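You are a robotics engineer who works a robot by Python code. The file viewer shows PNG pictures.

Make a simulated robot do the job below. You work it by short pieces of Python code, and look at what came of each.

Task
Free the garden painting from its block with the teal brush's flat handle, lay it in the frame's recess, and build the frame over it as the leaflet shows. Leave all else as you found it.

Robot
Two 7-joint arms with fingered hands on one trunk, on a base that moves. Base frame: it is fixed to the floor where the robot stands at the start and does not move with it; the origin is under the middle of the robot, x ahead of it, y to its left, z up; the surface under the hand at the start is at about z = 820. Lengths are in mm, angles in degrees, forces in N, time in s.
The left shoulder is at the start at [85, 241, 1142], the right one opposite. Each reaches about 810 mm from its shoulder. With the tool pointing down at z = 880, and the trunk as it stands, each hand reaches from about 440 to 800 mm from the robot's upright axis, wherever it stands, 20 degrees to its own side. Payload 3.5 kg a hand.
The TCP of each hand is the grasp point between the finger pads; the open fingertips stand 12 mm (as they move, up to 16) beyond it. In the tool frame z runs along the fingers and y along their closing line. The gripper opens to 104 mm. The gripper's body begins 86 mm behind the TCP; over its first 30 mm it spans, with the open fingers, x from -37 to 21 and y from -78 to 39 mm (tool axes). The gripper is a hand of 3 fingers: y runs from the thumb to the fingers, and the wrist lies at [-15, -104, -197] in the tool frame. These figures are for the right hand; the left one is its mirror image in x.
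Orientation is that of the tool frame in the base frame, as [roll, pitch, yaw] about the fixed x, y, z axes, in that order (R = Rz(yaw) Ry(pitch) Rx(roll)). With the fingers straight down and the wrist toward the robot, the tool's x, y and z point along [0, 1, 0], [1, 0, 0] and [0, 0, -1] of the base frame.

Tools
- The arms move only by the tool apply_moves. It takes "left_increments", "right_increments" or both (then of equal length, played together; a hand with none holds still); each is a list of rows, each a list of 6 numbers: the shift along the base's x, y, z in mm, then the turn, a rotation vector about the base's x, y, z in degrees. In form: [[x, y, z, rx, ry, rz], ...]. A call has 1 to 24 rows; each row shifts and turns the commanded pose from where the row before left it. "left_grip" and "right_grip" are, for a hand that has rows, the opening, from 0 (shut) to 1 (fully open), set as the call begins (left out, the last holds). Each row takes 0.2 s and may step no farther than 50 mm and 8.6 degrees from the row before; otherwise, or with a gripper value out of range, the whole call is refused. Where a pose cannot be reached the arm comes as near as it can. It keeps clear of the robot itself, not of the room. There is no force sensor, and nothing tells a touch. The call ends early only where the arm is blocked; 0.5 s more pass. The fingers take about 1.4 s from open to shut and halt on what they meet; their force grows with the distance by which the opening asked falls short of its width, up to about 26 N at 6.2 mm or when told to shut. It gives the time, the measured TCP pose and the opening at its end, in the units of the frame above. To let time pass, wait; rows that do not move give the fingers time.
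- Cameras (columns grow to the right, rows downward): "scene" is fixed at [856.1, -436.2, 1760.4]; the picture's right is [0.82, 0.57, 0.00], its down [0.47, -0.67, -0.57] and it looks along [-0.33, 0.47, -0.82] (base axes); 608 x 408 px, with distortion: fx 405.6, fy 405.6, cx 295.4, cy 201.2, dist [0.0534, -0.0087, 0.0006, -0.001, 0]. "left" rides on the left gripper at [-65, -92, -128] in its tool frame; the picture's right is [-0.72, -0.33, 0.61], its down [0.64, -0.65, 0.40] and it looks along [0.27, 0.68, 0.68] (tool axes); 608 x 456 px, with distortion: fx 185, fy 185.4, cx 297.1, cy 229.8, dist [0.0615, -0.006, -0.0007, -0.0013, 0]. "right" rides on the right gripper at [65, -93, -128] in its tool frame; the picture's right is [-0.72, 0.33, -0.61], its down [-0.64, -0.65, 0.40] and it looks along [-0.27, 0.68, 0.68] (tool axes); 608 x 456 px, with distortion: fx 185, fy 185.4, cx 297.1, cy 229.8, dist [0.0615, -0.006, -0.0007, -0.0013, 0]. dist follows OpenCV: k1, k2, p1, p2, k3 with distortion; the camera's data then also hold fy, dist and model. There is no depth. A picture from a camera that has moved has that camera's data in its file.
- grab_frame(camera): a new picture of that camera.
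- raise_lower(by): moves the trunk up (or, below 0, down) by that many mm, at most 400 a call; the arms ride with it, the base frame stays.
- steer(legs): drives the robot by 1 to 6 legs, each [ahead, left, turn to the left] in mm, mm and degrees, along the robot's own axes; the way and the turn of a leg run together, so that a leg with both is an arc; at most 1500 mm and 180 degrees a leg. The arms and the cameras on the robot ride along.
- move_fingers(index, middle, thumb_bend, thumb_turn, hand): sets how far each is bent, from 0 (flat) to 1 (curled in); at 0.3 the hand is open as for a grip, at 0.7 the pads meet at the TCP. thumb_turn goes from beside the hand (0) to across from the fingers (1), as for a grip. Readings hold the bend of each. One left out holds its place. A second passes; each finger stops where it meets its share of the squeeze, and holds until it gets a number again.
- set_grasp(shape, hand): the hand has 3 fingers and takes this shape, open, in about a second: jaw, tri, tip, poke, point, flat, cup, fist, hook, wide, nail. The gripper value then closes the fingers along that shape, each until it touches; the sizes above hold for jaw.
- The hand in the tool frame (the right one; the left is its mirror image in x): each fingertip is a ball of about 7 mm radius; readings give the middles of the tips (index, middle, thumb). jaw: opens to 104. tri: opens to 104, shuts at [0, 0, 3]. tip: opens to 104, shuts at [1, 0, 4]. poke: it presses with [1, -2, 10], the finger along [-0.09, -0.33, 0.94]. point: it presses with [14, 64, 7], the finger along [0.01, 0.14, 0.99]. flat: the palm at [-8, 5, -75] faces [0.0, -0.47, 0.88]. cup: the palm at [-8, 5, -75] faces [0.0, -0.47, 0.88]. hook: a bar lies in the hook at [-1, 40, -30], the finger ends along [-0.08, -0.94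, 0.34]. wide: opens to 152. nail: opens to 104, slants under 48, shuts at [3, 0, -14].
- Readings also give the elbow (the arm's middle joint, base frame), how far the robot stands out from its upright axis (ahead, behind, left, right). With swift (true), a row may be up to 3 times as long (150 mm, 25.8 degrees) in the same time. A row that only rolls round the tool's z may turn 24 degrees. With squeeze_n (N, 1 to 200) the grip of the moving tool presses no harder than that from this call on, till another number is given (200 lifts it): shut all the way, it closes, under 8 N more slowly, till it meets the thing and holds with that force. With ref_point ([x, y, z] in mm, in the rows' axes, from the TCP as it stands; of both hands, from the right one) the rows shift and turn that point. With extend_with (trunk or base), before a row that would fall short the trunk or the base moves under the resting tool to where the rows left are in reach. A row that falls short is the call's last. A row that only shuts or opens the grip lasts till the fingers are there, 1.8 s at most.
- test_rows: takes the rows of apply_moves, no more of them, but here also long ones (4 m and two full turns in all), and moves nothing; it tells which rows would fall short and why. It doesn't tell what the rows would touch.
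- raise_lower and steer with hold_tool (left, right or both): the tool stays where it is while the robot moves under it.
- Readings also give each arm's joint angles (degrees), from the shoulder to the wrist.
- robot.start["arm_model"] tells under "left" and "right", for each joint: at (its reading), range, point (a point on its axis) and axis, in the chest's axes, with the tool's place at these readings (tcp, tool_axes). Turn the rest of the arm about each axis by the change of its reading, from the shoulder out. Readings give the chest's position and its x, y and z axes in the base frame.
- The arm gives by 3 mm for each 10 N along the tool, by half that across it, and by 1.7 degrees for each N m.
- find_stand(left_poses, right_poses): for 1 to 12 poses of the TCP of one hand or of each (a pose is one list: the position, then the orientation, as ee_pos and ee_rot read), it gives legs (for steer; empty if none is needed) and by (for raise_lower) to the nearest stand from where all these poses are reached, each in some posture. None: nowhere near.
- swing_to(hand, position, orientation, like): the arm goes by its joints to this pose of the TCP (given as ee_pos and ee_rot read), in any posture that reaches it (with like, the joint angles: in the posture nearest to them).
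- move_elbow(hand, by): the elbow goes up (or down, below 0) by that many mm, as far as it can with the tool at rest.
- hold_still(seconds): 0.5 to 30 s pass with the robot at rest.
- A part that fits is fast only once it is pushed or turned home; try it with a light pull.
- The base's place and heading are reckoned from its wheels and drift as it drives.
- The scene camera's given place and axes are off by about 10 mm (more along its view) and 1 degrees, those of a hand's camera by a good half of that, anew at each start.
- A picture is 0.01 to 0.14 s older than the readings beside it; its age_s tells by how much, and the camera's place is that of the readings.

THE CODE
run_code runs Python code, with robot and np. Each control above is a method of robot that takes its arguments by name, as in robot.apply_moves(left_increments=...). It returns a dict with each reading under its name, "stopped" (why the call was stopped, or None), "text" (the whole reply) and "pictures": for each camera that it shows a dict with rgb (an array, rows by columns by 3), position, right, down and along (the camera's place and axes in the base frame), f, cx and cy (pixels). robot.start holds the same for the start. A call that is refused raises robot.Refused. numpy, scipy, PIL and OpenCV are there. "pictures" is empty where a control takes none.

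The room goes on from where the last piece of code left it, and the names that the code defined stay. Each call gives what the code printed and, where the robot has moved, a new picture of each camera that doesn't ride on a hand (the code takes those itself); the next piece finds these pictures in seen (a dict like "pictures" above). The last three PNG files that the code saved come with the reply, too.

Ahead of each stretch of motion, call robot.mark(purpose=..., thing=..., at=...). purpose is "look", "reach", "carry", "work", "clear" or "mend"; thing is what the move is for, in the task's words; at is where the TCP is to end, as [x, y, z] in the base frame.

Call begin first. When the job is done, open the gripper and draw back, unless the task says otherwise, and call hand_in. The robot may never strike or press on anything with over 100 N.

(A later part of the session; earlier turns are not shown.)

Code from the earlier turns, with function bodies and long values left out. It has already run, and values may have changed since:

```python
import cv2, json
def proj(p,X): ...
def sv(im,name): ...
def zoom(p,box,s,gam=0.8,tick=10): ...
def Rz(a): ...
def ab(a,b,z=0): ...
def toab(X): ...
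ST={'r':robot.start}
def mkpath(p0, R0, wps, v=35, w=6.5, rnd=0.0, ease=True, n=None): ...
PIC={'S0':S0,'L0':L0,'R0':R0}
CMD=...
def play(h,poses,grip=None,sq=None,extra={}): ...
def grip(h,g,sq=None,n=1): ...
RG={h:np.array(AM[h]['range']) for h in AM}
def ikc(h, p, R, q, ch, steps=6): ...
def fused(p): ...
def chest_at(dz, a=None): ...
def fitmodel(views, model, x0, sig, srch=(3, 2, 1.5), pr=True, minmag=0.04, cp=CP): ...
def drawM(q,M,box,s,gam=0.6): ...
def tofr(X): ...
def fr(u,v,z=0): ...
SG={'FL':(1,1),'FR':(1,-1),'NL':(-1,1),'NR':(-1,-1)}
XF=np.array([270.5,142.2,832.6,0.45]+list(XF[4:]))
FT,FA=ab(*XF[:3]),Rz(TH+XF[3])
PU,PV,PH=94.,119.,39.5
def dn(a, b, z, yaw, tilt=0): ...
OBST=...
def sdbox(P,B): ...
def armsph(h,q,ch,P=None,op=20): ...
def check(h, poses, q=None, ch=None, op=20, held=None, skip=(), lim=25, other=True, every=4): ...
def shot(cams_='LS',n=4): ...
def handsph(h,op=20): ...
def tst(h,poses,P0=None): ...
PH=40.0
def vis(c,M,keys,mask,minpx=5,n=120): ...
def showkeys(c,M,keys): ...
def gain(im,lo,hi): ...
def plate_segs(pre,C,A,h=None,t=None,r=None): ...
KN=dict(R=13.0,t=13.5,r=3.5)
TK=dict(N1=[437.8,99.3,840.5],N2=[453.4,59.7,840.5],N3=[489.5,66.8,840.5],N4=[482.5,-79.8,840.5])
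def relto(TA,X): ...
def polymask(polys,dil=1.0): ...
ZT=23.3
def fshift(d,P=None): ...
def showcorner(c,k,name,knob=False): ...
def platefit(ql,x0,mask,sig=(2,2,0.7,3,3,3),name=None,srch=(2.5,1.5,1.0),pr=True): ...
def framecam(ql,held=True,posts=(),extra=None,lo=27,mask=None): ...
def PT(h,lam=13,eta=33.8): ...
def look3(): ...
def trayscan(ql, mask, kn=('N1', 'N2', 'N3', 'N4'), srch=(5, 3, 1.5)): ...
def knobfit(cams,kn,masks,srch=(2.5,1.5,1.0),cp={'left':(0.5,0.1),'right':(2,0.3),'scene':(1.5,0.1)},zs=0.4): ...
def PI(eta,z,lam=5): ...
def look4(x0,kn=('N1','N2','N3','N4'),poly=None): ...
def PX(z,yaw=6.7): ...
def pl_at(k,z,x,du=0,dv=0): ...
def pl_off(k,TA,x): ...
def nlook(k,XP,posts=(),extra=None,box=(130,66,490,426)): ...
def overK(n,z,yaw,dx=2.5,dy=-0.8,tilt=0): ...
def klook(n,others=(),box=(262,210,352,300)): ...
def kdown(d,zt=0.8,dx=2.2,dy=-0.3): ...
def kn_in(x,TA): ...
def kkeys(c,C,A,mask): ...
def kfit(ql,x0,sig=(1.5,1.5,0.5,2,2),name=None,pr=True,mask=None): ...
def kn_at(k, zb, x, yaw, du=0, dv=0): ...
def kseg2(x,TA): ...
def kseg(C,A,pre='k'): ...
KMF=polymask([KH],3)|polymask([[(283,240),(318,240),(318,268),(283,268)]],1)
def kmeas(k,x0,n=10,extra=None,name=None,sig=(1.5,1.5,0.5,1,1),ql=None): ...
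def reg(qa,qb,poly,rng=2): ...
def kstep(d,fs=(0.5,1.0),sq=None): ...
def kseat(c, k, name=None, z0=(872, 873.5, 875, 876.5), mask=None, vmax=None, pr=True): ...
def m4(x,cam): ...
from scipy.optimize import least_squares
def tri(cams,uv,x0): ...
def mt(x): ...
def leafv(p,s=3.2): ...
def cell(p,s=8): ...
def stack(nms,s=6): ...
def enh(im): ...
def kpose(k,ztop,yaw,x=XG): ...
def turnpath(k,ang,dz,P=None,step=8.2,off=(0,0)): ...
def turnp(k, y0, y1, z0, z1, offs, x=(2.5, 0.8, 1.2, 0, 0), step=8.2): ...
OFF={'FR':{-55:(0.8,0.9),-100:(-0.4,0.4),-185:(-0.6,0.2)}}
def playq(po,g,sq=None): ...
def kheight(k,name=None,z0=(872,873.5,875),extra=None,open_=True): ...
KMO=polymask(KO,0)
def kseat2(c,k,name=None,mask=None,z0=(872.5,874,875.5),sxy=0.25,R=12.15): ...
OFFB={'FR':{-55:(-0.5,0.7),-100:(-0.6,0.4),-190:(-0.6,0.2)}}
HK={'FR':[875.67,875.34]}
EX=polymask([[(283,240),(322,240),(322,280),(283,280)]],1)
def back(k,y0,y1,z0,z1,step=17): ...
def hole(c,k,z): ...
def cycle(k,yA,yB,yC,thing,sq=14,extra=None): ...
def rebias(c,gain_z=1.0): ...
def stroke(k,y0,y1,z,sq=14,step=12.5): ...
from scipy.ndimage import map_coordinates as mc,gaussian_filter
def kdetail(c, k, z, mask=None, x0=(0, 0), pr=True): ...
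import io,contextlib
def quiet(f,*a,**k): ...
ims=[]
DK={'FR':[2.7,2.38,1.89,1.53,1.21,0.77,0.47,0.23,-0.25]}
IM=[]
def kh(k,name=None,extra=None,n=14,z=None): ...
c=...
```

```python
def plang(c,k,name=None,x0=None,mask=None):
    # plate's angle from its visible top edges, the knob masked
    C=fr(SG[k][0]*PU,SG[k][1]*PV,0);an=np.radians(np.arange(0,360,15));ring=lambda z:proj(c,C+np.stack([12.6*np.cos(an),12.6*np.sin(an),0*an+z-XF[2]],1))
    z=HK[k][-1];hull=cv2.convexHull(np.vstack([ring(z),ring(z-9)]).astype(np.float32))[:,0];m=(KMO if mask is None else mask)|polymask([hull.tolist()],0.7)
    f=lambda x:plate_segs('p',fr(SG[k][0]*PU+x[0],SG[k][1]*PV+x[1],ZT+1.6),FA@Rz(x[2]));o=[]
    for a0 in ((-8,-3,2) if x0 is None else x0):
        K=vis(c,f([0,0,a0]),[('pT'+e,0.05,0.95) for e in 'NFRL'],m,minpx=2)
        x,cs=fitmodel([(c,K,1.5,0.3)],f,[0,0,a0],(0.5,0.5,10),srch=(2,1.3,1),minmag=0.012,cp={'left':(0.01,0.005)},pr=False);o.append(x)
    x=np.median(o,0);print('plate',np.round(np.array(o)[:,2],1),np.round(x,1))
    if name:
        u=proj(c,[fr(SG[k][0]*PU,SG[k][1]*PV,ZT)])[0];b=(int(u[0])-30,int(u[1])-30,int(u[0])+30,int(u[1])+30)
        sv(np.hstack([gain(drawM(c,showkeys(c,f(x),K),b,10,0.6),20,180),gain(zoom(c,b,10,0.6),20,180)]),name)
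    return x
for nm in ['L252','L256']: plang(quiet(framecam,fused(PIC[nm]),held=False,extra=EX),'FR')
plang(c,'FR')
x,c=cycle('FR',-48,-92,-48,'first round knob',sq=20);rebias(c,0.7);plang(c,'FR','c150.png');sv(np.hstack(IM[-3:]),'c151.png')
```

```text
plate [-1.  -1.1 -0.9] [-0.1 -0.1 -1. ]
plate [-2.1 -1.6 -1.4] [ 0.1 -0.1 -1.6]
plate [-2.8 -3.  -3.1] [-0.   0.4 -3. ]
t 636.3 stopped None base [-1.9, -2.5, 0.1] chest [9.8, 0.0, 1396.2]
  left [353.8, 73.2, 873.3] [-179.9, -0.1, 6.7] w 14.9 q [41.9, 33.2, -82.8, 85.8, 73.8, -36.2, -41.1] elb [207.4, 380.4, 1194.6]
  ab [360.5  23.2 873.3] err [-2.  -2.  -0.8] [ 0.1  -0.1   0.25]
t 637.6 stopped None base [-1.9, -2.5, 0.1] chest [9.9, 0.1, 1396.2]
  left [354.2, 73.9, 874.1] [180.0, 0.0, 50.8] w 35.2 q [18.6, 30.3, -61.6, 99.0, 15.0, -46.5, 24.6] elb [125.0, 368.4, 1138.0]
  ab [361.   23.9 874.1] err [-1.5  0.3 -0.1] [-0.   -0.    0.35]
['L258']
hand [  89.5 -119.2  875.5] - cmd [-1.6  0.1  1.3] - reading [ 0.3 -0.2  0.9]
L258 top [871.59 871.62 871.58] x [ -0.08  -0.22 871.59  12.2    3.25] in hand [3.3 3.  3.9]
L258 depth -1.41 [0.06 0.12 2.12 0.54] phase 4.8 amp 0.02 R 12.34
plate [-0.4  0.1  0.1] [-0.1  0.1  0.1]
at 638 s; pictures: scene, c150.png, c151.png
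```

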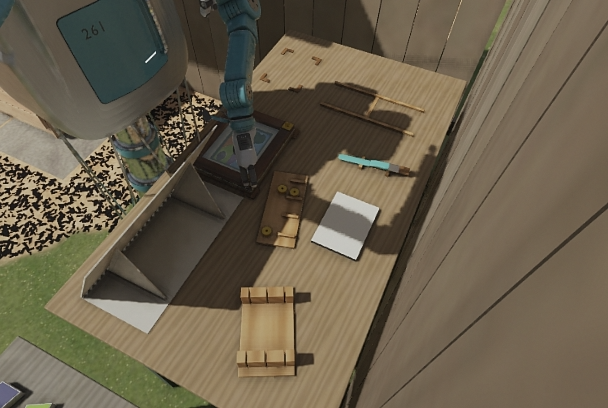

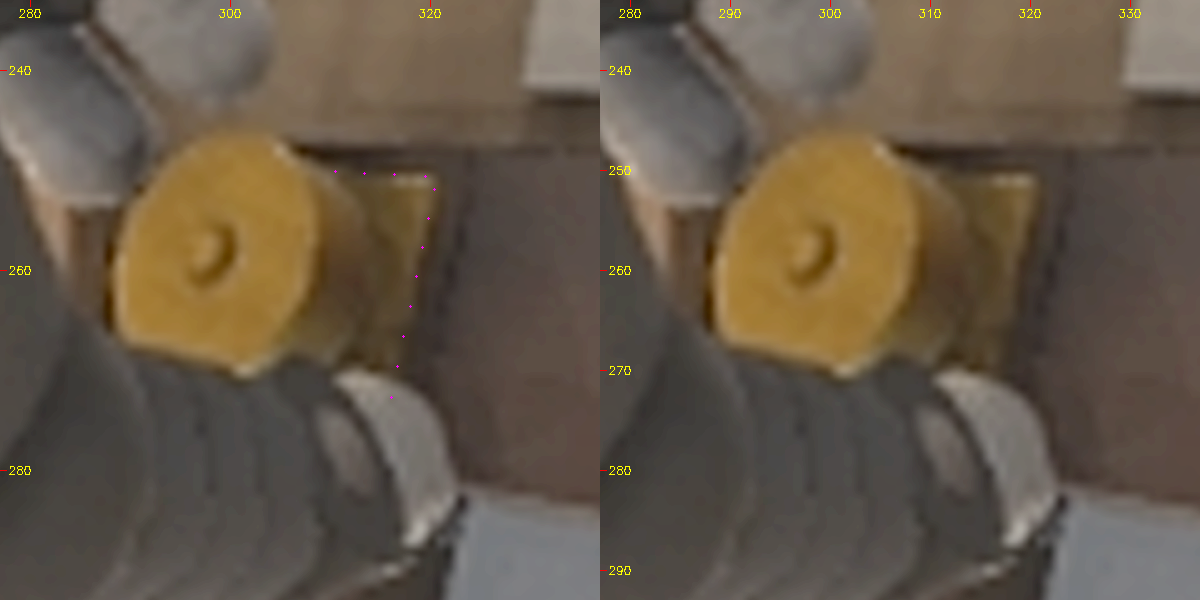

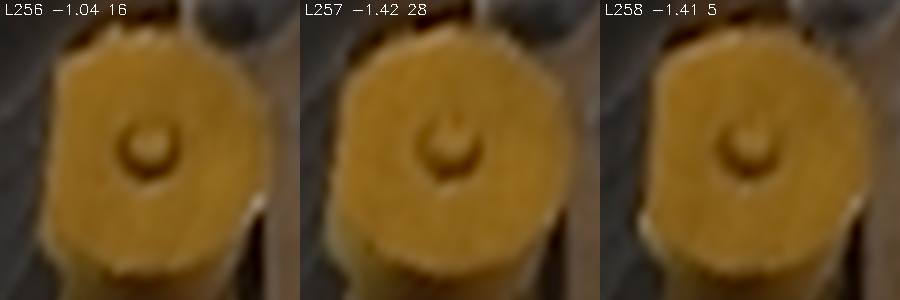

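```python
ZMIN=872.8
x,c=cycle('FR',-48,-208,-48,'first round knob',sq=16);rebias(c,0.7);plang(c,'FR','c152.png');sv(np.hstack(IM[-4:]),'c153.png');print(DK)
```

```text
t 642.2 stopped None base [-1.9, -2.5, 0.1] chest [7.5, 2.0, 1395.8]
  left [353.3, 81.1, 870.9] [179.5, 0.1, -109.2] w 7.0 q [55.8, -6.5, -98.2, 31.5, 88.0, -93.2, -157.5] elb [267.0, 178.5, 1221.6]
  ab [361.1  31.1 870.9] err [-5.5  5.2 -2.8] [0.32 0.4  0.35]
t 644.8 stopped None base [-1.9, -2.5, 0.1] chest [9.4, -0.2, 1395.8]
  left [352.8, 71.8, 874.0] [179.6, 0.0, 50.9] w 35.7 q [17.0, 29.8, -59.9, 99.3, 14.4, -46.5, 23.4] elb [118.5, 369.5, 1135.7]
  ab [359.4  22.  874. ] err [-3.2 -1.5  0.2] [-0.29 -0.27  0.45]
['L259']
hand [  86.7 -119.7  874.5] - cmd [-4.4 -0.4  0.7] - reading [-1.2  0.4  0.4]
L259 top [871.56 871.58 871.57] x [ -0.04  -0.13 871.57  12.18   3.25] in hand [5.7 4.4 2.9]
L259 depth -1.34 [ 0.08 -0.15  2.09  0.54] phase 24.5 amp 0.12 R 12.3
plate [-2.4 -2.5 -2. ] [ 0.1  0.1 -2.4]
{'FR': [2.7, 2.38, 1.89, 1.53, 1.21, 0.77, 0.47, 0.23, -0.25, -0.59, -1.04, -1.42, -1.41, -1.34]}
at 645 s; pictures: scene, c152.png, c153.png
```

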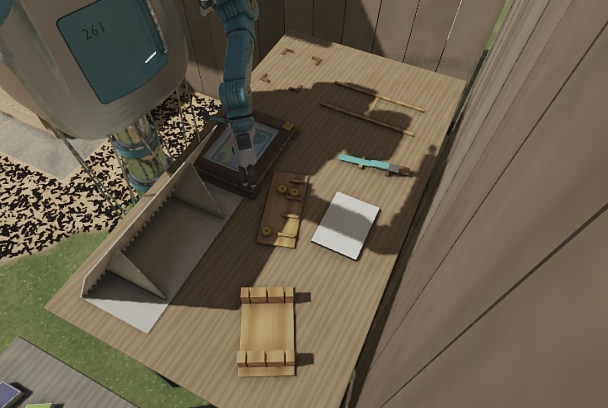

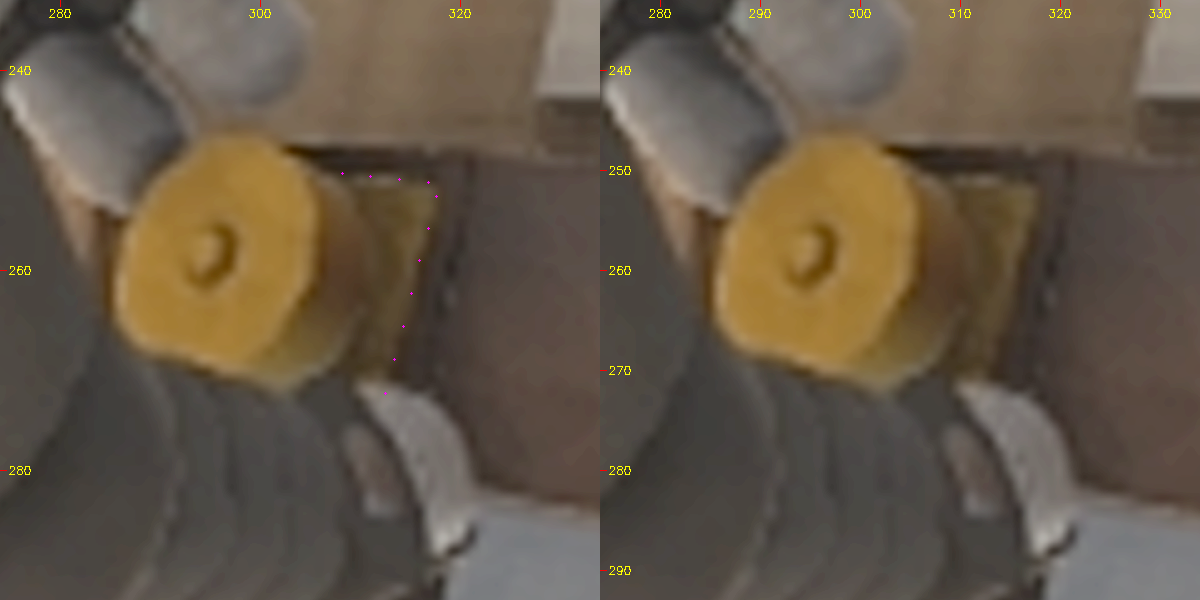

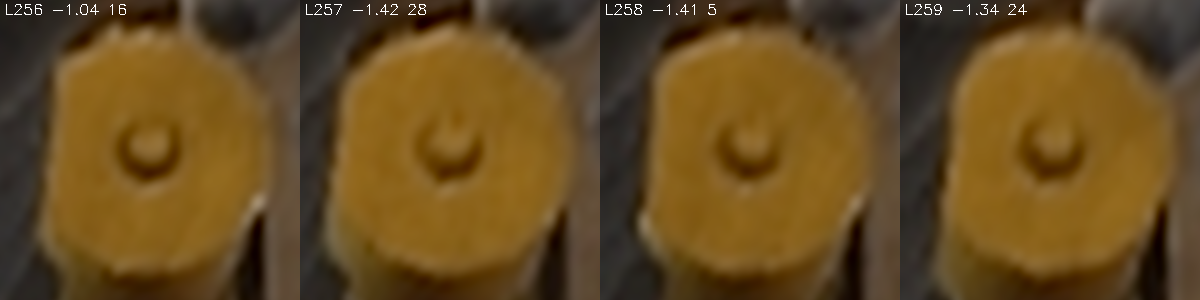

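```python
print(np.round(handsph('left',35)).astype(int).tolist())
def clear(h,P,q,ch,keys=('leaflet','gusset1','gusset1b','gusset2'),op=35):
    C,r,nm=armsph(h,q,ch,P,op);o=(999,'')
    for k in keys:
        d=sdbox(C,OBST[k])-r;j=int(d.argmin())
        if d[j]<o[0]: o=(d[j],k[:4]+nm[j])
    low=C[:,2]<1200;dr=np.hypot(C[:,0]-(ch[0][0]-10),C[:,1]-ch[0][1])-r;j=int(np.where(low,dr,999).argmin())
    return o,(dr[j],nm[j],C[j,2])
def sweep(k,sx,dz,ys=(np.arange(-100,130,15),np.arange(-100,-290,-15)),q0=(40,31,-77,82,81,-44,-57)):
    ch=chest_at(dz);ch=(ch[0]+np.array([sx,0,0]),ch[1]);R={}
    for Y in ys:
        q=np.array(q0,float)
        for i,y in enumerate(Y):
            P=kpose(k,874,y)
            for _ in range(4 if i==0 else 1): q,e=ikc('left',*P,q,ch,4)
            mg=np.minimum(q-RG['left'][:,0],RG['left'][:,1]-q).min()
            if e>0.02: break
            o,b=clear('left',P,q,ch);R[y]=(int(mg),int(o[0]),int(b[0]),q.copy())
    print(k,sx,dz,' '.join('%d:m%d,l%d,b%d'%(y,*R[y][:3]) for y in sorted(R)));return R
for k,sx,dz in [('FL',0,250),('FL',0,150),('NL',0,250),('NL',-120,200),('NR',0,250),('NR',-120,200),('NR',-200,150)]: sweep(k,sx,dz)
```

```text
[[-6, 24, 3, 8], [11, 24, 4, 8], [0, -26, 3, 8], [-6, 31, -8, 9], [11, 37, -9, 9], [0, -30, -12, 9], [-6, 33, -34, 10], [12, 47, -34, 10], [0, -36, -42, 12], [0, -32, -65, 16], [-8, 25, -62, 13], [14, 37, -60, 12], [-5, 20, -90, 19], [18, 20, -90, 19], [8, -20, -105, 30], [8, -55, -125, 32], [12, -80, -160, 42], [15, -104, -197, 50], [-65, -93, -136, 22], [-35, -95, -160, 18], [11, 42, -21, 10]]
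FL 0 250 -235:m0,l150,b403 -220:m3,l174,b409 -205:m8,l201,b418 -190:m15,l229,b413 -175:m23,l246,b408 -160:m31,l243,b406 -145:m38,l243,b407 -130:m43,l239,b412 -115:m50,l240,b420 -100:m57,l243,b425 -85:m62,l247,b429 -70:m55,l248,b411 -55:m49,l250,b382 -40:m44,l253,b356 -25:m40,l229,b337 -10:m37,l200,b327 5:m36,l174,b326 20:m36,l154,b316 35:m36,l144,b308 50:m28,l145,b282 65:m23,l132,b223 80:m18,l121,b193 95:m14,l120,b176 110:m11,l127,b167 125:m8,l130,b171
FL 0 150 -265:m0,l120,b335 -250:m3,l130,b361 -235:m9,l150,b389 -220:m15,l174,b402 -205:m22,l201,b399 -190:m27,l229,b393 -175:m30,l246,b387 -160:m33,l243,b384 -145:m38,l243,b385 -130:m43,l239,b389 -115:m47,l240,b396 -100:m42,l243,b402 -85:m37,l247,b406 -70:m31,l248,b395 -55:m26,l250,b365 -40:m21,l253,b339 -25:m16,l229,b318 -10:m13,l200,b306 5:m12,l174,b304 20:m12,l154,b296 35:m14,l144,b286 50:m11,l145,b286 65:m5,l132,b295 80:m4,l121,b312 95:m1,l120,b335
NL 0 250 -280:m12,l151,b178 -265:m17,l156,b196 -250:m23,l145,b219 -235:m27,l143,b246 -220:m31,l152,b274 -205:m34,l169,b285 -190:m39,l193,b282 -175:m40,l219,b276 -160:m40,l243,b270 -145:m39,l236,b266 -130:m38,l227,b267 -115:m36,l220,b271 -100:m34,l217,b278 -85:m32,l217,b284 -70:m29,l221,b288 -55:m22,l229,b285 -40:m14,l235,b255 -25:m11,l240,b227 -10:m11,l246,b204 5:m13,l235,b189 20:m16,l207,b186 35:m20,l181,b181 50:m22,l162,b170 65:m23,l151,b168 80:m22,l151,b161 95:m15,l156,b151 110:m10,l145,b138 125:m5,l143,b123
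NL -120 200 -280:m3,l151,b255 -265:m8,l156,b277 -250:m12,l145,b303 -235:m18,l143,b331 -220:m23,l152,b348 -205:m30,l169,b344 -190:m32,l193,b339 -175:m36,l219,b332 -160:m41,l243,b329 -145:m46,l236,b329 -130:m45,l227,b333 -115:m42,l220,b340 -100:m38,l217,b346 -85:m34,l217,b350 -70:m29,l221,b347 -55:m25,l229,b317 -40:m21,l235,b289 -25:m18,l240,b266 -10:m16,l246,b252 5:m15,l235,b248 20:m15,l207,b244 35:m17,l181,b232 50:m19,l162,b226 65:m16,l151,b191 80:m14,l151,b146 95:m8,l156,b122 110:m5,l145,b96 125:m0,l143,b91
NR 0 250 -280:m13,l18,b137 -265:m16,l1,b163 -250:m18,l-16,b160 -235:m21,l-22,b157 -220:m25,l-2,b151 -205:m30,l-9,b145 -190:m35,l-19,b142 -175:m41,l-9,b143 -160:m46,l14,b148 -145:m47,l29,b156 -130:m42,l23,b160 -115:m37,l18,b164 -100:m34,l12,b168 -85:m30,l9,b140 -70:m28,l2,b110 -55:m27,l0,b83 -40:m28,l1,b65 -25:m29,l6,b62 -10:m32,l11,b58 5:m34,l18,b45 20:m27,l25,b37 35:m20,l32,b32 50:m14,l30,b24 65:m9,l24,b27 80:m5,l18,b27 95:m1,l1,b33
NR -120 200 -280:m0,l18,b238 -265:m6,l1,b258 -250:m14,l-16,b262 -235:m19,l-22,b259 -220:m22,l-2,b251 -205:m26,l-9,b246 -190:m31,l-19,b244 -175:m36,l-9,b247 -160:m42,l14,b252 -145:m47,l29,b260 -130:m52,l23,b265 -115:m46,l18,b268 -100:m40,l12,b251 -85:m35,l9,b221 -70:m31,l2,b195 -55:m28,l0,b175 -40:m27,l1,b164 -25:m27,l6,b167 -10:m29,l11,b152 5:m29,l18,b126 20:m22,l25,b107 35:m16,l32,b89 50:m9,l30,b77 65:m4,l24,b71 80:m0,l18,b66
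NR -200 150 -250:m4,l-16,b300 -235:m12,l-22,b307 -220:m18,l-2,b309 -205:m21,l-9,b310 -190:m25,l-19,b309 -175:m32,l-9,b311 -160:m37,l14,b317 -145:m44,l29,b307 -130:m49,l23,b316 -115:m52,l18,b321 -100:m45,l12,b308 -85:m39,l9,b279 -70:m34,l2,b254 -55:m30,l0,b236 -40:m28,l1,b228 -25:m28,l6,b230 -10:m27,l11,b215 5:m17,l18,b210 20:m11,l25,b214 35:m8,l32,b228 50:m7,l30,b249 65:m5,l24,b270 80:m0,l18,b245
at 645 s; pictures: none, as the robot has not moved
```

```python
KN.update(t=12.0,th=9.0,R=12.2,r=3.25)
P=CMD['left'];T=overK('N2',860,-100)
po=mkpath(*P,[fshift([-1,0,24],P),(ab(410,38,902),dn(0,0,0,-78,0)[1]),(T[0]+[0,0,20],T[1]),T],v=26,w=8,rnd=0.6)
print([np.round(toab(p[0])).astype(int).tolist() for p in po]);check('left',po,op=36,every=0,skip=('frame','postFR','tray'));print(tst('left',po))
robot.mark(purpose='reach',thing='second round knob',at=overK('N2',841,-100)[0].tolist())
play('left',po,grip=0.36,sq=14)
ql,d,res=klook('N2',['N3'])
```

```text
[[362, 24, 885], [366, 25, 897], [378, 28, 899], [390, 32, 900], [402, 36, 901], [416, 40, 899], [431, 45, 891], [446, 50, 884], [453, 53, 871], [453, 53, 860]]
  clearances {'railF': (17.5, 0, 'h1'), 'railR': (17.8, 0, 'h1')}
every row is in reach
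t 647.9 stopped None base [-1.9, -2.5, 0.1] chest [9.4, -0.3, 1395.8]
  left [441.9, 115.9, 859.4] [-179.9, 0.2, -1.8] w 38.1 q [45.6, 20.9, -70.7, 50.8, 97.0, -52.8, -83.8] elb [239.2, 322.2, 1193.9]
  ab [453.7  53.3 859.4] err [ 0.4  0.6 -0.6] [0.13 0.18 0.2 ]
['L260']
{'N2': [455.6, 54.1, 840.1], 'N3': [491.0, 59.7, 840.0]}
N2 in tool [ 0.9 -0.2 19.8] [[-6.0, 26.3, 3.4], [11.2, 24.5, 3.5], [-0.5, -26.9, 3.0]]
N3 in tool [ 34.8 -11.7  19.8]
at 648 s; pictures: scene, L260.png
```

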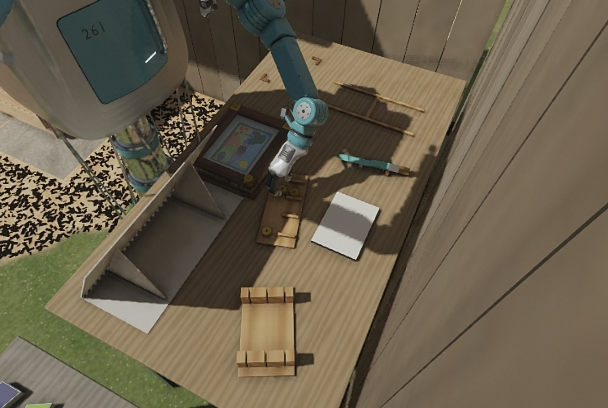

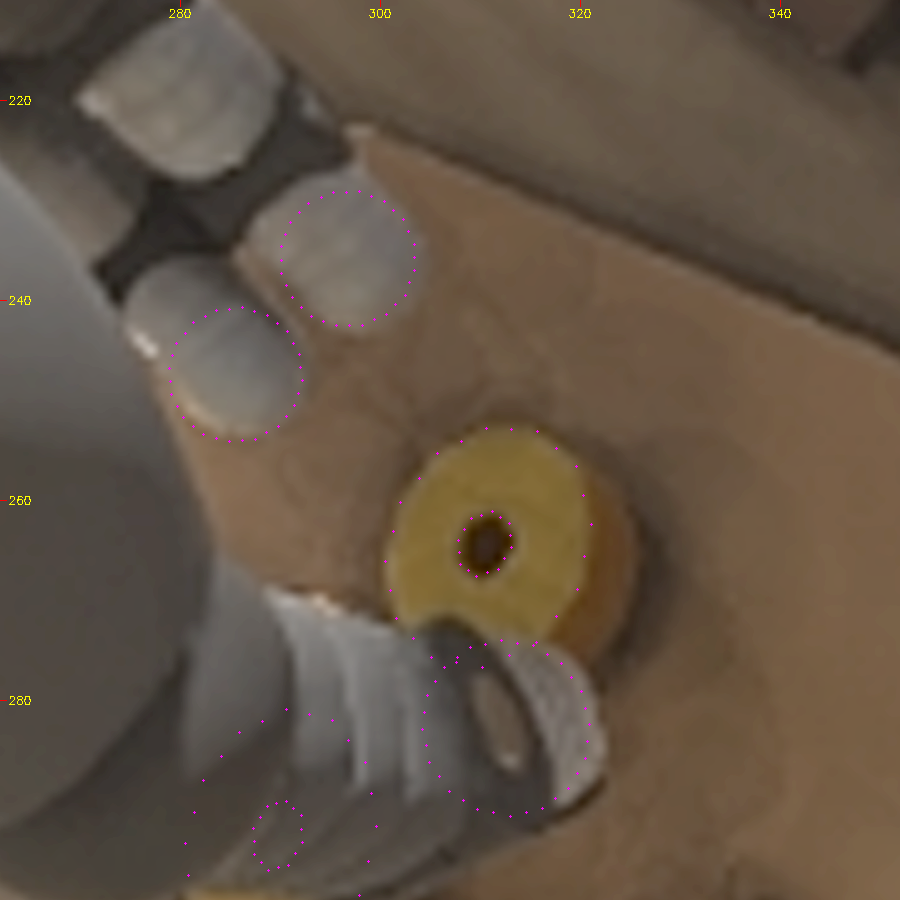

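```python
def kgrab(n,d,thing,zt=1.0,dx=2.3,dy=0.2,lift=32):
    kdown(d,zt=zt,dx=dx,dy=dy)
    ql,=shot('L',6);zz=relto(ql['TA'],ab(*TK[n][:2],840.0))[2];print('top in tool z',round(zz,1));PRE[n]=ql
    if zz>3.2 or zz<-1.5: return None
    grip('left',0,14)
    robot.mark(purpose='carry',thing=thing,at=fshift([0,0,lift])[0].tolist())
    P=CMD['left'];play('left',[fshift([0,0,z*lift],P) for z in (0.12,0.4,0.75,1.0)])
    ql,=shot('L',10);x=kfit(ql,[2.7,1.3,zz,0,0],sig=(1.5,1.5,0.4,1,1),name=ql['name']+'.png');return x
PRE={};TK['N2']=list(res['N2']);TK['N3']=list(res['N3'])
XK=kgrab('N2',d,'second round knob');print(ST['r']['left_fingertips'])
```

```text
t 649.0 stopped None base [-1.9, -2.5, 0.1] chest [9.4, -0.3, 1395.8]
  left [438.9, 115.8, 841.4] [179.9, 0.2, -1.9] w 38.1 q [44.3, 18.1, -69.6, 44.9, 97.9, -52.5, -88.6] elb [237.1, 308.2, 1185.5]
  ab [450.7  53.6 841.4] err [-1.2  0.3  0.2] [-0.06  0.21  0.1 ]
['L261']
top in tool z 1.1
t 650.6 stopped None base [-1.9, -2.5, 0.1] chest [9.4, -0.3, 1395.8]
  left [439.1, 115.9, 841.6] [179.9, 0.1, -1.8] w 17.3 q [44.4, 18.2, -69.6, 45.0, 97.9, -52.5, -88.4] elb [237.1, 308.2, 1185.5]
  ab [451.   53.7 841.6] err [-1.   0.4  0.4] [-0.08  0.12  0.2 ]
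  tips [[-6.0, 11.8, 4.9], [11.2, 15.8, 4.0], [0.4, -19.0, 2.8]] bend [0.66, 0.64, 0.62, 1.0]
t 651.9 stopped None base [-1.9, -2.5, 0.1] chest [9.4, -0.3, 1395.8]
  left [438.8, 117.1, 873.6] [179.9, 0.0, -1.8] w 15.1 q [45.6, 23.6, -70.5, 56.7, 95.0, -53.1, -79.5] elb [237.7, 334.3, 1196.3]
  ab [450.8  54.9 873.6] err [-1.1  1.6  0.4] [-0.1   0.02  0.2 ]
['L262']
knob in hand [ 3.9   0.37  1.16  0.04 -0.09] 34
[[-5.8, 11.1, 4.6], [11.7, 14.3, 4.3], [-0.5, -16.7, 2.9]]
at 652 s; pictures: scene, L262.png
```

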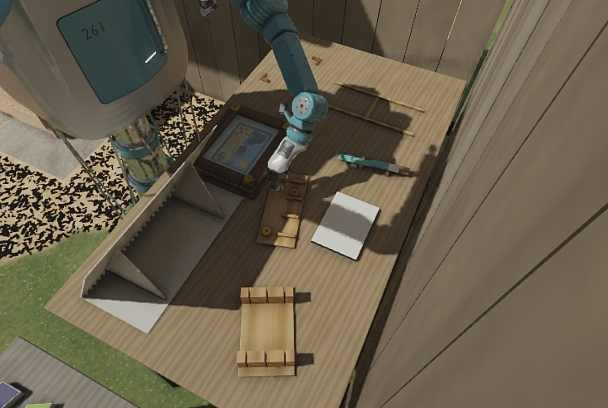

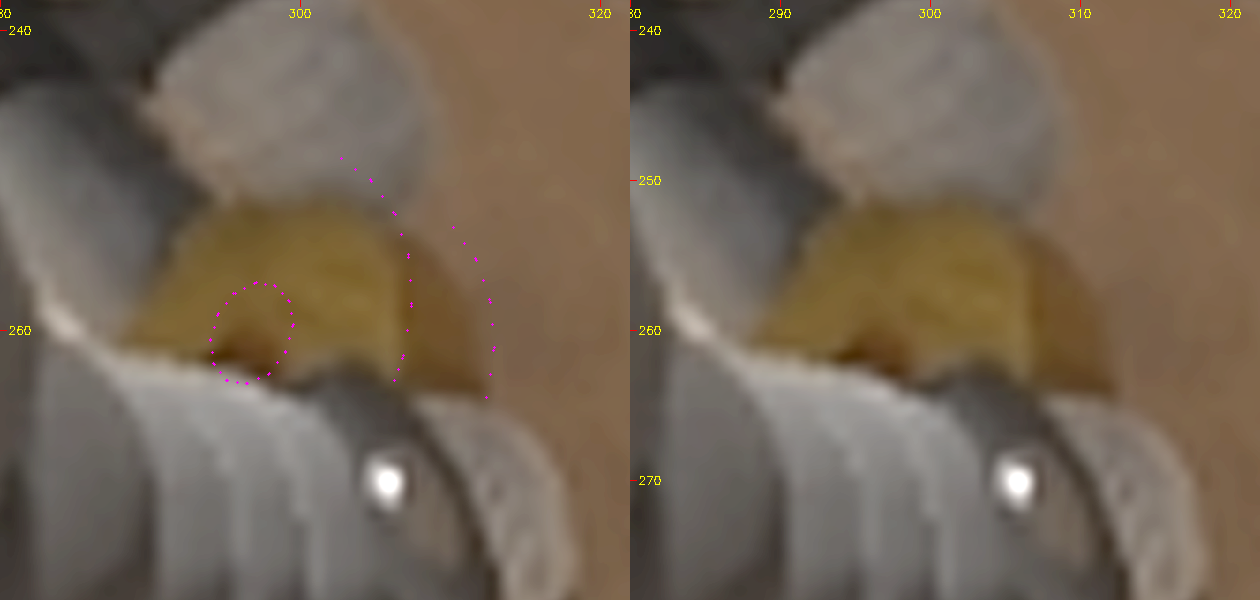

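```python
ql=fused(PIC['L262'])
KM3=polymask([[(0,170),(250,170),(301,231),(309.5,246),(309,252.5),(306.5,253),(303,251.5),(295,251),(291,254),(288.5,259),(287.5,261),(294,262),(299,262.8),(303,261.5),(306,262.5),(309,264),(313,264),(319,274),(318,280),(290,292),(260,292),(200,275),(0,456)]],0)
for x0 in ([5.5,-1.5,1.1,0,0],[6.5,-2,1.1,0,0],[5,-2.5,1.1,0,0]):
    XK=kfit(ql,x0,sig=(1.5,1.5,0.3,1,1),name='c154.png',mask=KM3)
b=(272,226,326,286);sv(np.hstack([gain(zoom(fused(PIC[n]),b,11,0.6,5),20,200) for n in ('L261','L262')]),'c155.png')
```

```text
knob in hand [ 5.78 -1.68  1.08 -0.11  0.04] 23
knob in hand [ 5.78 -1.81  1.1   0.02 -0.03] 25
knob in hand [ 5.72 -1.83  1.05 -0.12 -0.01] 24
at 652 s; pictures: c154.png, c155.png
```

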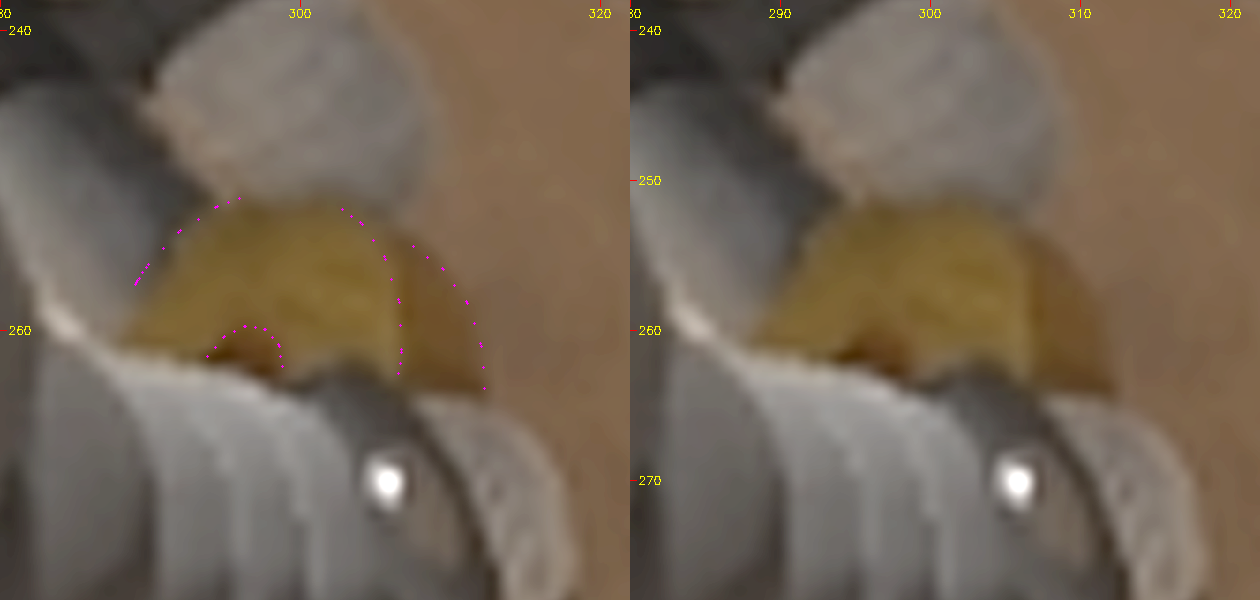

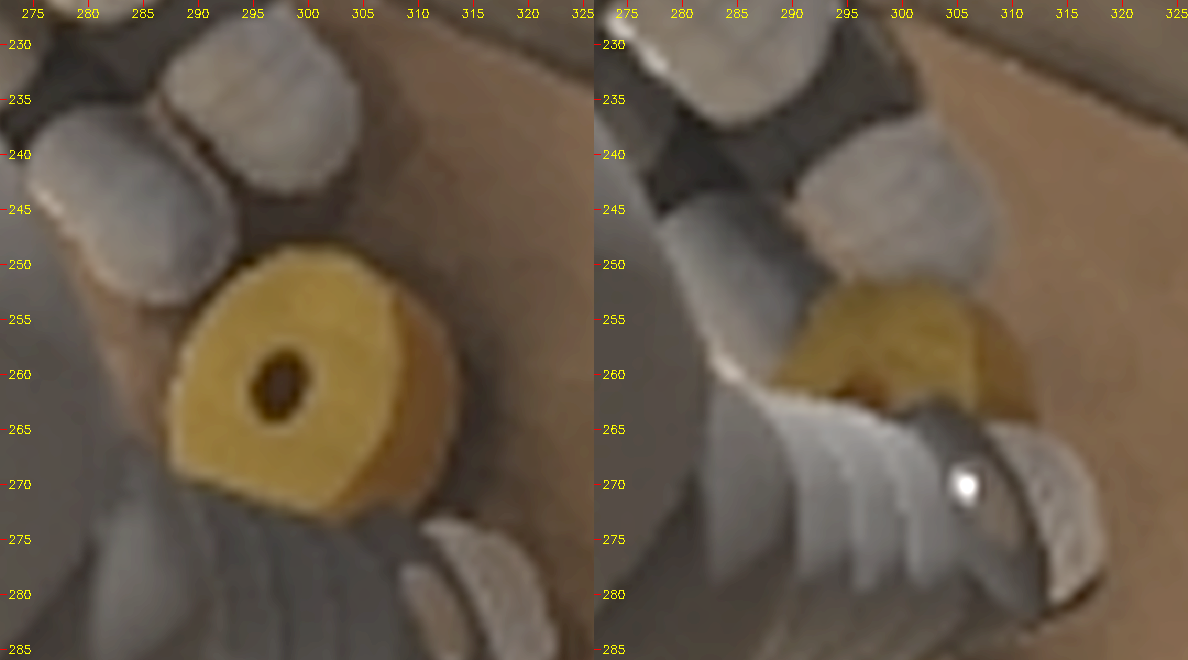

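```python
XK=np.array([5.75,-1.8,1.1,0,0]);P=CMD['left'];T=kn_at('FL',879,XK,10)
po=mkpath(*P,[(ab(440,90,899),dn(0,0,0,-85,0)[1]),(ab(385,235,902),dn(0,0,0,-5,0)[1]),T],v=24,w=8,rnd=1.0)
print([np.round(toab(p[0])).astype(int).tolist() for p in po]);check('left',po,op=18,every=0,skip=('frame','postFL'));print(tst('left',po))
robot.mark(purpose='carry',thing='second round knob',at=kn_at('FL',863.7,XK,10)[0].tolist())
play('left',po)
ql,=shot('L',10);XK=kfit(ql,XK,sig=(1.5,1.5,0.3,1,1),name='c156.png',mask=KM3);c=framecam(ql,mask=KMF)
sv(drawM(c,showkeys(c,c['M'],c['K']),(0,0,608,456),2,0.6),'c157.png')
```

```text
[[449, 61, 879], [444, 77, 889], [439, 93, 897], [433, 107, 899], [428, 121, 900], [423, 135, 900], [418, 149, 900], [413, 162, 900], [407, 176, 901], [402, 190, 901], [397, 204, 901], [392, 218, 902], [386, 231, 901], [378, 243, 898], [370, 252, 894], [366, 257, 892]]
  clearances {'railF': (24.1, 15, 'h1'), 'railL': (24.3, 15, 'h1')}
every row is in reach
t 655.7 stopped None base [-1.9, -2.5, 0.1] chest [9.4, -0.2, 1395.8]
  left [326.0, 304.9, 892.4] [-180.0, 0.3, 108.9] w 15.2 q [-9.6, 46.6, -32.7, 114.2, -5.6, -61.4, 73.1] elb [12.5, 446.1, 1176.8]
  ab [365.3 256.6 892.4] err [-1.1 -0.   0.3] [-0.29 -0.06  0.45]
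['L263']
knob in hand [ 5.95 -1.65  1.08 -0.03  0.07] 20
hand [ 94.3 113.8 893.8] - cmd [-2.5  0.1  1.7] - reading [-1.1  0.2  1.4]
at 656 s; pictures: scene, c156.png, c157.png
```

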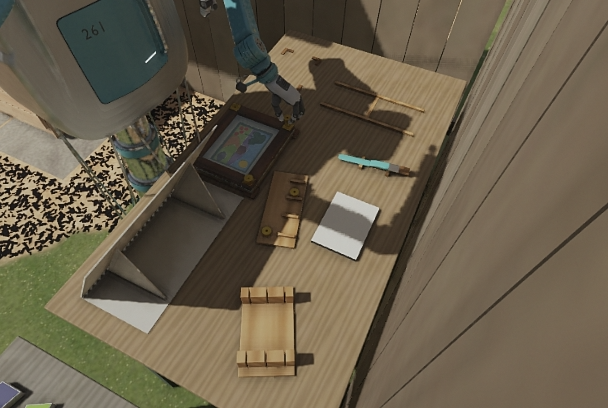

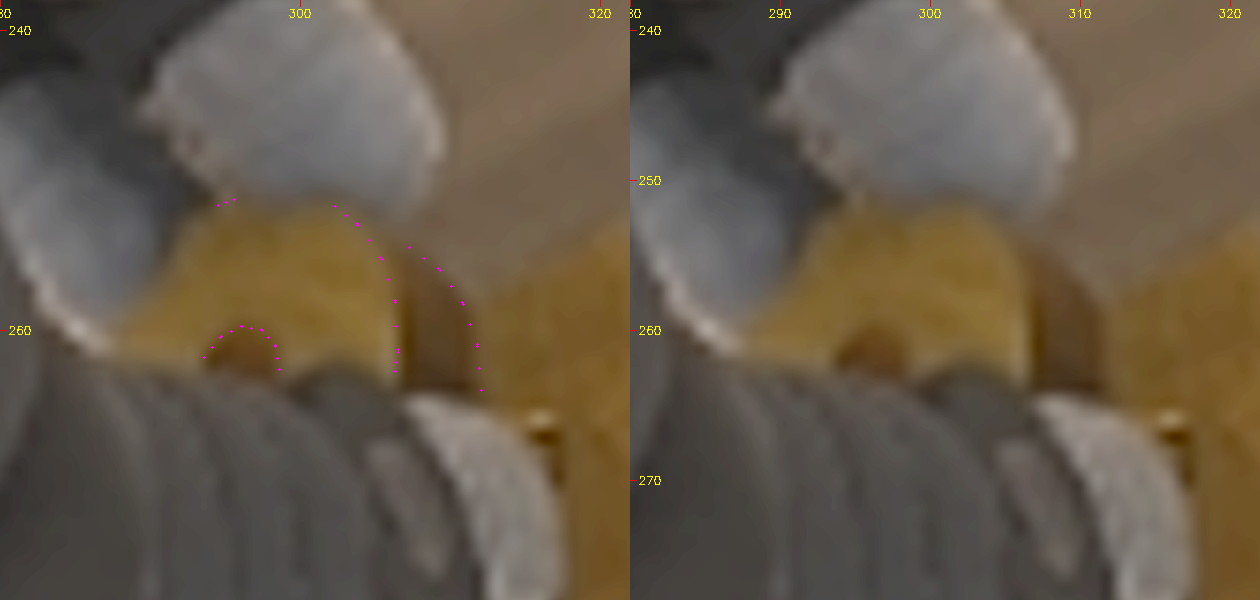

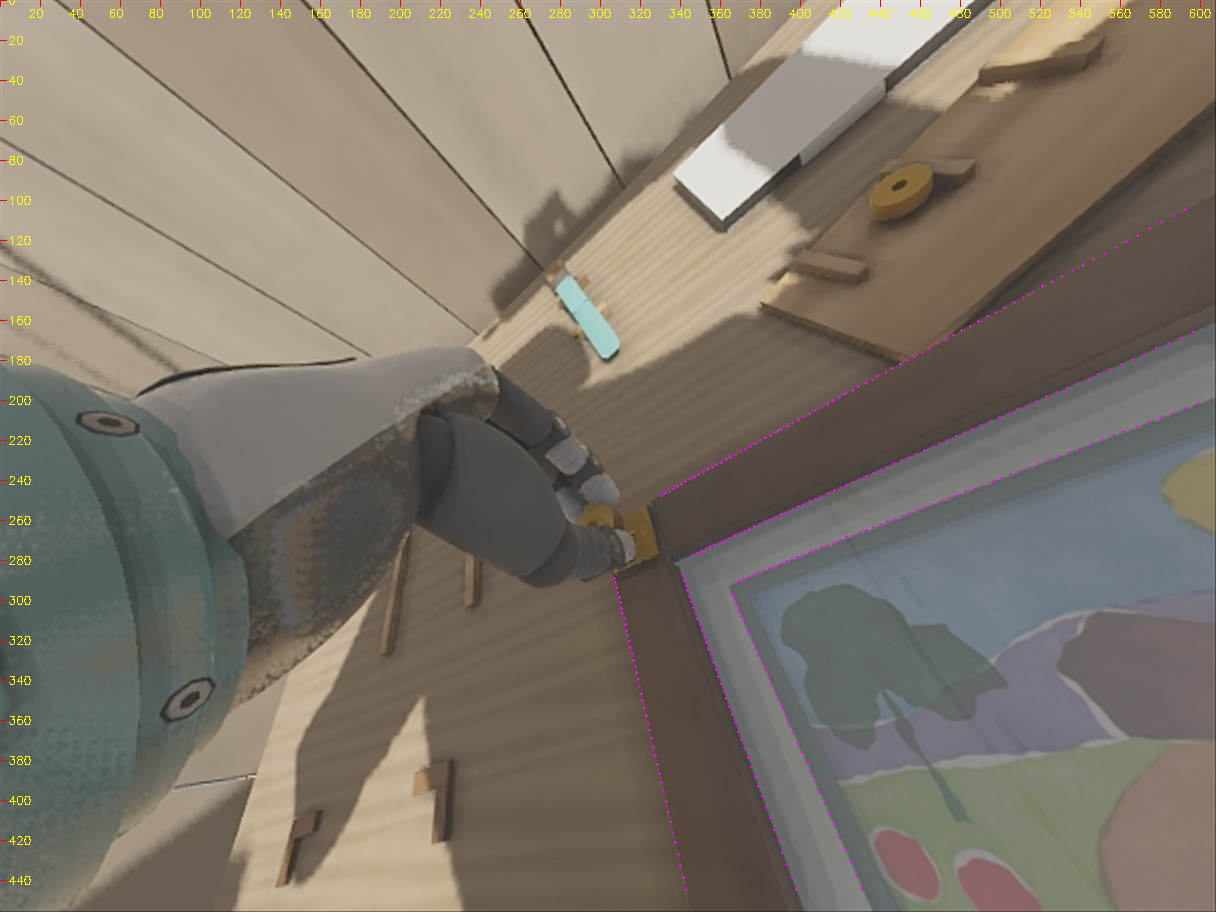

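```python
def kmeas(k,x0,n=10,extra=None,name=None,sig=(1.5,1.5,0.3,1,1),ql=None,mask=None,zb=0.5,w=0.45):
    if ql is None: ql,=shot('L',n)
    x=kfit(ql,x0,sig=sig,name=name,mask=mask);c=framecam(ql,mask=KMF,extra=extra)
    ry=c['TA'][1]@np.array([0.39,0.54,0.745]);dz=(c['TA'][0][2]-ql['TA'][0][2]-zb)*w;TA=(c['TA'][0]+ry*dz/abs(ry[2]),c['TA'][1])
    C,A=kn_in(x,TA);B=tofr(C-A[:,2]*KN['t']);e=B-np.array([SG[k][0]*PU,SG[k][1]*PV,PH])
    print(k,'knob bottom - post top',np.round(e,2),'tilt',np.round(np.degrees(FA.T@A[:,2])[:2],1),'top z',round(C[2],1),'w',ST['r']['left_grip_width'])
    return x,e,c
XK,e,c=kmeas('FL',XK,ql=ql,mask=KM3)
kstep([-e[0],-e[1],-(e[2]-2.0)],fs=(0.35,0.7,1.0))
XK,e,c=kmeas('FL',XK,mask=KM3)
```

```text
knob in hand [ 5.96 -1.65  1.07 -0.05  0.12] 20
hand [ 94.3 113.8 893.8] - cmd [-2.5  0.1  1.7] - reading [-1.1  0.2  1.4]
FL knob bottom - post top [-2.22  0.54  7.68] tilt [0.  0.3] top z 892.3 w 15.2
t 656.5 stopped None base [-1.9, -2.5, 0.1] chest [9.5, -0.3, 1395.8]
  left [328.0, 305.9, 886.6] [-180.0, 0.3, 108.8] w 15.2 q [-9.0, 46.0, -33.0, 112.7, -5.7, -60.6, 72.8] elb [14.0, 446.7, 1172.6]
  ab [367.4 257.3 886.6] err [-1.2  1.2  0.2] [-0.29 -0.06  0.35]
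['L264']
knob in hand [ 5.99 -1.7   1.07 -0.05  0.24] 20
hand [ 97.3 113.2 888.9] - cmd [-1.7  0.1  2.5] - reading [-1.3 -0.7  1.4]
FL knob bottom - post top [ 0.79 -0.02  2.79] tilt [0.1 0.2] top z 887.4 w 15.2
at 657 s; pictures: scene
```

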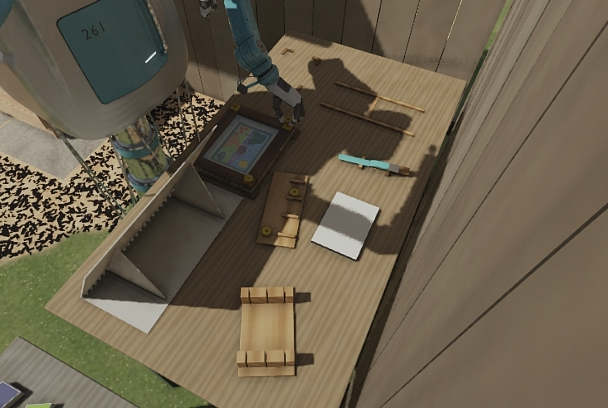

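```python
kstep([-0.7,0,-6.0],fs=(0.25,0.5,0.75,1.0))
XK2,e,c=kmeas('FL',XK,mask=KM3,name='c158.png',sig=(1.5,1.5,1.0,2,2))
```

```text
t 657.4 stopped None base [-1.9, -2.5, 0.1] chest [9.5, -0.4, 1395.8]
  left [327.3, 304.7, 880.7] [-180.0, 0.3, 108.8] w 15.2 q [-9.3, 45.4, -33.2, 111.6, -6.5, -59.7, 73.1] elb [9.7, 444.3, 1170.9]
  ab [366.5 256.2 880.7] err [-1.4  0.1  0.3] [-0.29 -0.06  0.35]
['L265']
knob in hand [ 5.89 -1.55  1.   -0.45  0.03] 20
hand [ 95.2 113.3 883.1] - cmd [-3.1  0.2  2.7] - reading [-1.5 -0.3  1.7]
FL knob bottom - post top [-0.94  0.12 -3.04] tilt [-0.4  0.2] top z 881.6 w 15.2
at 657 s; pictures: scene, c158.png
```

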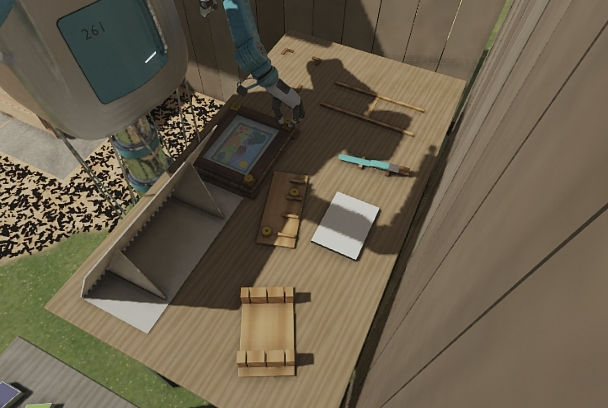

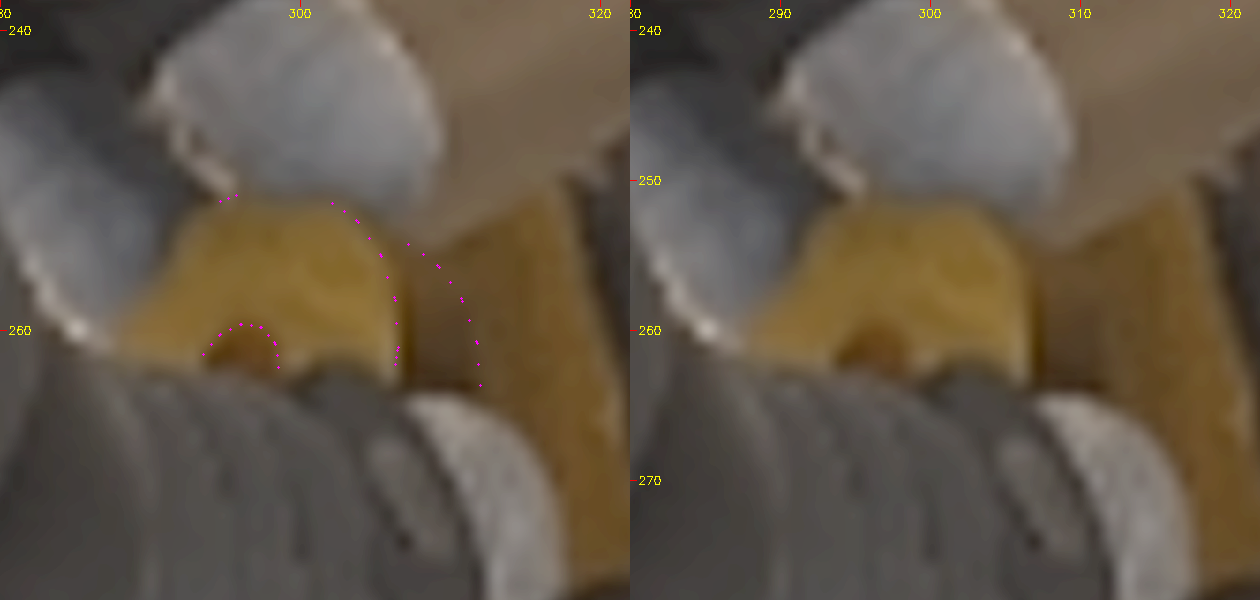

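```python
kstep([0.4,0,-7.3],fs=(0.25,0.5,0.75,1.0))
XK3,e,c=kmeas('FL',XK2,mask=KM3,sig=(1.5,1.5,1.0,2,2))
Pc=CMD['left'];Ck,_=kn_in(XK3,Pc);u0=tofr(Ck)-[PU,PV,0];print('aim of the knob now',np.round(u0[:2],1),round(Ck[2],1))
OFF['FL']={10:(1.6,0.2),-190:(1.0,0.3),80:(1.6,0.2)};OFFB['FL']=OFF['FL']
po=turnp('FL',10,-190,Ck[2],Ck[2]-0.6,{10:tuple(u0[:2]),-30:(1.4,0.2),-190:(1.0,0.3)},x=np.r_[XK3[:3],0,0],step=12.5)
pb=turnp('FL',-190,75,874,874,OFF['FL'],step=17)
print(tst('left',po));q=check('left',po,op=18,every=4,skip=('frame','postFL','railF','railL'),lim=60);check('left',pb,q=q,op=35,every=4,skip=('frame','postFL','railF','railL'),lim=60)
print(tst('left',[po[i] for i in range(1,len(po),2)]+[pb[i] for i in range(1,len(pb),2)]+[pb[-1]]))
```

```text
t 658.7 stopped None base [-1.9, -2.5, 0.1] chest [8.7, -0.7, 1395.5]
  left [326.8, 302.7, 875.6] [179.9, 0.3, 108.8] w 14.5 q [-9.0, 44.5, -33.5, 110.1, -7.1, -58.8, 73.0] elb [11.7, 438.9, 1165.0]
  ab [365.7 254.3 875.6] err [-2.6 -1.8  2.5] [-0.28 -0.15  0.35]
['L266']
knob in hand [ 6.95 -1.6   0.67 -0.78  0.05] 19
hand [ 96.3 112.  876.7] - cmd [-2.4 -1.1  3.6] - reading [-0.6 -0.   0.8]
FL knob bottom - post top [-0.31 -0.41 -8.7 ] tilt [-0.9  0.1] top z 875.9 w 14.5
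aim of the knob now [1.9 0.7] 872.4
every row is in reach
   0 [368 256 873] [ -5  50 -40 109  -6 -55  75] 0.0
   4 [361 256 873] [ 20  66 -71 101  23 -16  33] 0.001
   8 [358 261 873] [  77   53 -143   84    3   23   44] 0.0
   12 [359 266 873] [  73   43 -133   69  -35   53   42] 0.0
   16 [364 269 873] [  66   36 -118   65  -70   75   27] 0.0
   17 [364 269 873] [  64   36 -113   66  -76   78   25] 0.0
  clearances {'table': (41.2, 16, 'h1')}
   0 [366 265 875] [  61   38 -106   65  -77   80   30] 0.0
   4 [363 264 875] [ 42  55 -80  74 -66  58  70] 0.0
   8 [363 261 875] [   7   64  -52   99 -122   19  168] 0.0
   11 [364 260 875] [ -10  -22   37  109 -164   56  139] 0.07
   12 [365 260 875] [ -13  -22   36  109 -164   47  153] 0.195
   13 [366 260 875] [ -17  -22   35  109 -164   41  172] 0.349
   14 [367 260 875] [ -12  -22   41  104 -164   41  172] 0.499
   15 [367 260 875] [  -4  -22   50   98 -164   44  172] 0.697
   16 [367 261 875] [   1  -22   56   95 -164   45  172] 0.775
  clearances {'table': (43.9, 0, 'h1')}
every row is in reach
at 659 s; pictures: scene
```

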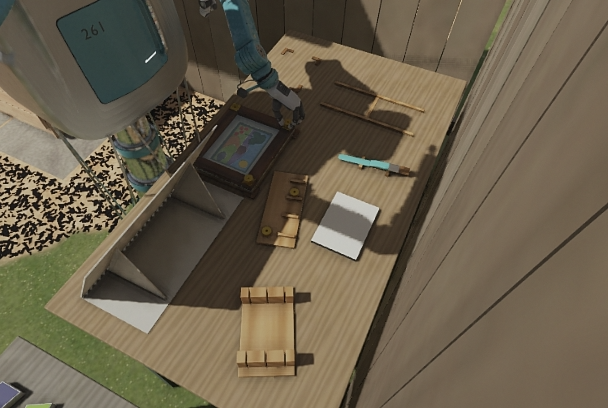

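```python
XT=np.r_[6.6,-1.6,0.7,0,0];Ck,_=kn_in(XT,CMD['left']);u0=tofr(Ck)-[PU,PV,0]
po=turnp('FL',10,-185,Ck[2],Ck[2]-0.3,{10:tuple(u0[:2]),-30:(1.3,0.3),-190:(1.0,0.3)},x=XT,step=11.5)
robot.mark(purpose='work',thing='second round knob',at=po[-1][0].tolist())
playq(po,0,14)
ql,=shot('L',10);c=framecam(ql,mask=KMF);print(ST['r']['left_fingertips'],np.round(relto(c['TA'],fr(PU,PV,875.2-XF[2])),1))
b=(272,230,332,290);sv(np.hstack([gain(drawM(c,kseg(fr(PU,PV,875.2-XF[2]),FA),b,11,0.6),20,200),gain(zoom(c,b,11,0.6),20,200)]),'c159.png')
print([l for l in ST['r']['text'].split('\n') if 'allow' in l])
pb=turnp('FL',-185,75,873.5,873.5,OFF['FL'],step=17);print(tst('left',pb))
```

```text
t 663.6 stopped None base [-1.9, -2.5, 0.1] chest [10.7, 0.1, 1396.4]
  left [323.3, 318.7, 874.1] [179.9, 0.3, -86.3] w 14.4 q [69.6, 34.9, -124.3, 65.9, -65.5, 71.9, 26.4] elb [264.0, 394.9, 1285.8]
  ab [364.5 270.6 874.1] err [1.  1.7 1.3] [0.31 0.08 0.25]
['L267']
hand [ 94.6 127.6 875.3] - cmd [0.6 1.6 2.4] - reading [-0.7 -0.4  1. ]
[[-5.9, 7.0, 3.0], [11.9, 15.3, 3.6], [-0.8, -15.1, 1.8]] [ 8.6 -0.1  0. ]
["left joints allow a turn about the tool's z of: [140.0, -310.0]"]
every row is in reach
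at 664 s; pictures: scene, c159.png
```

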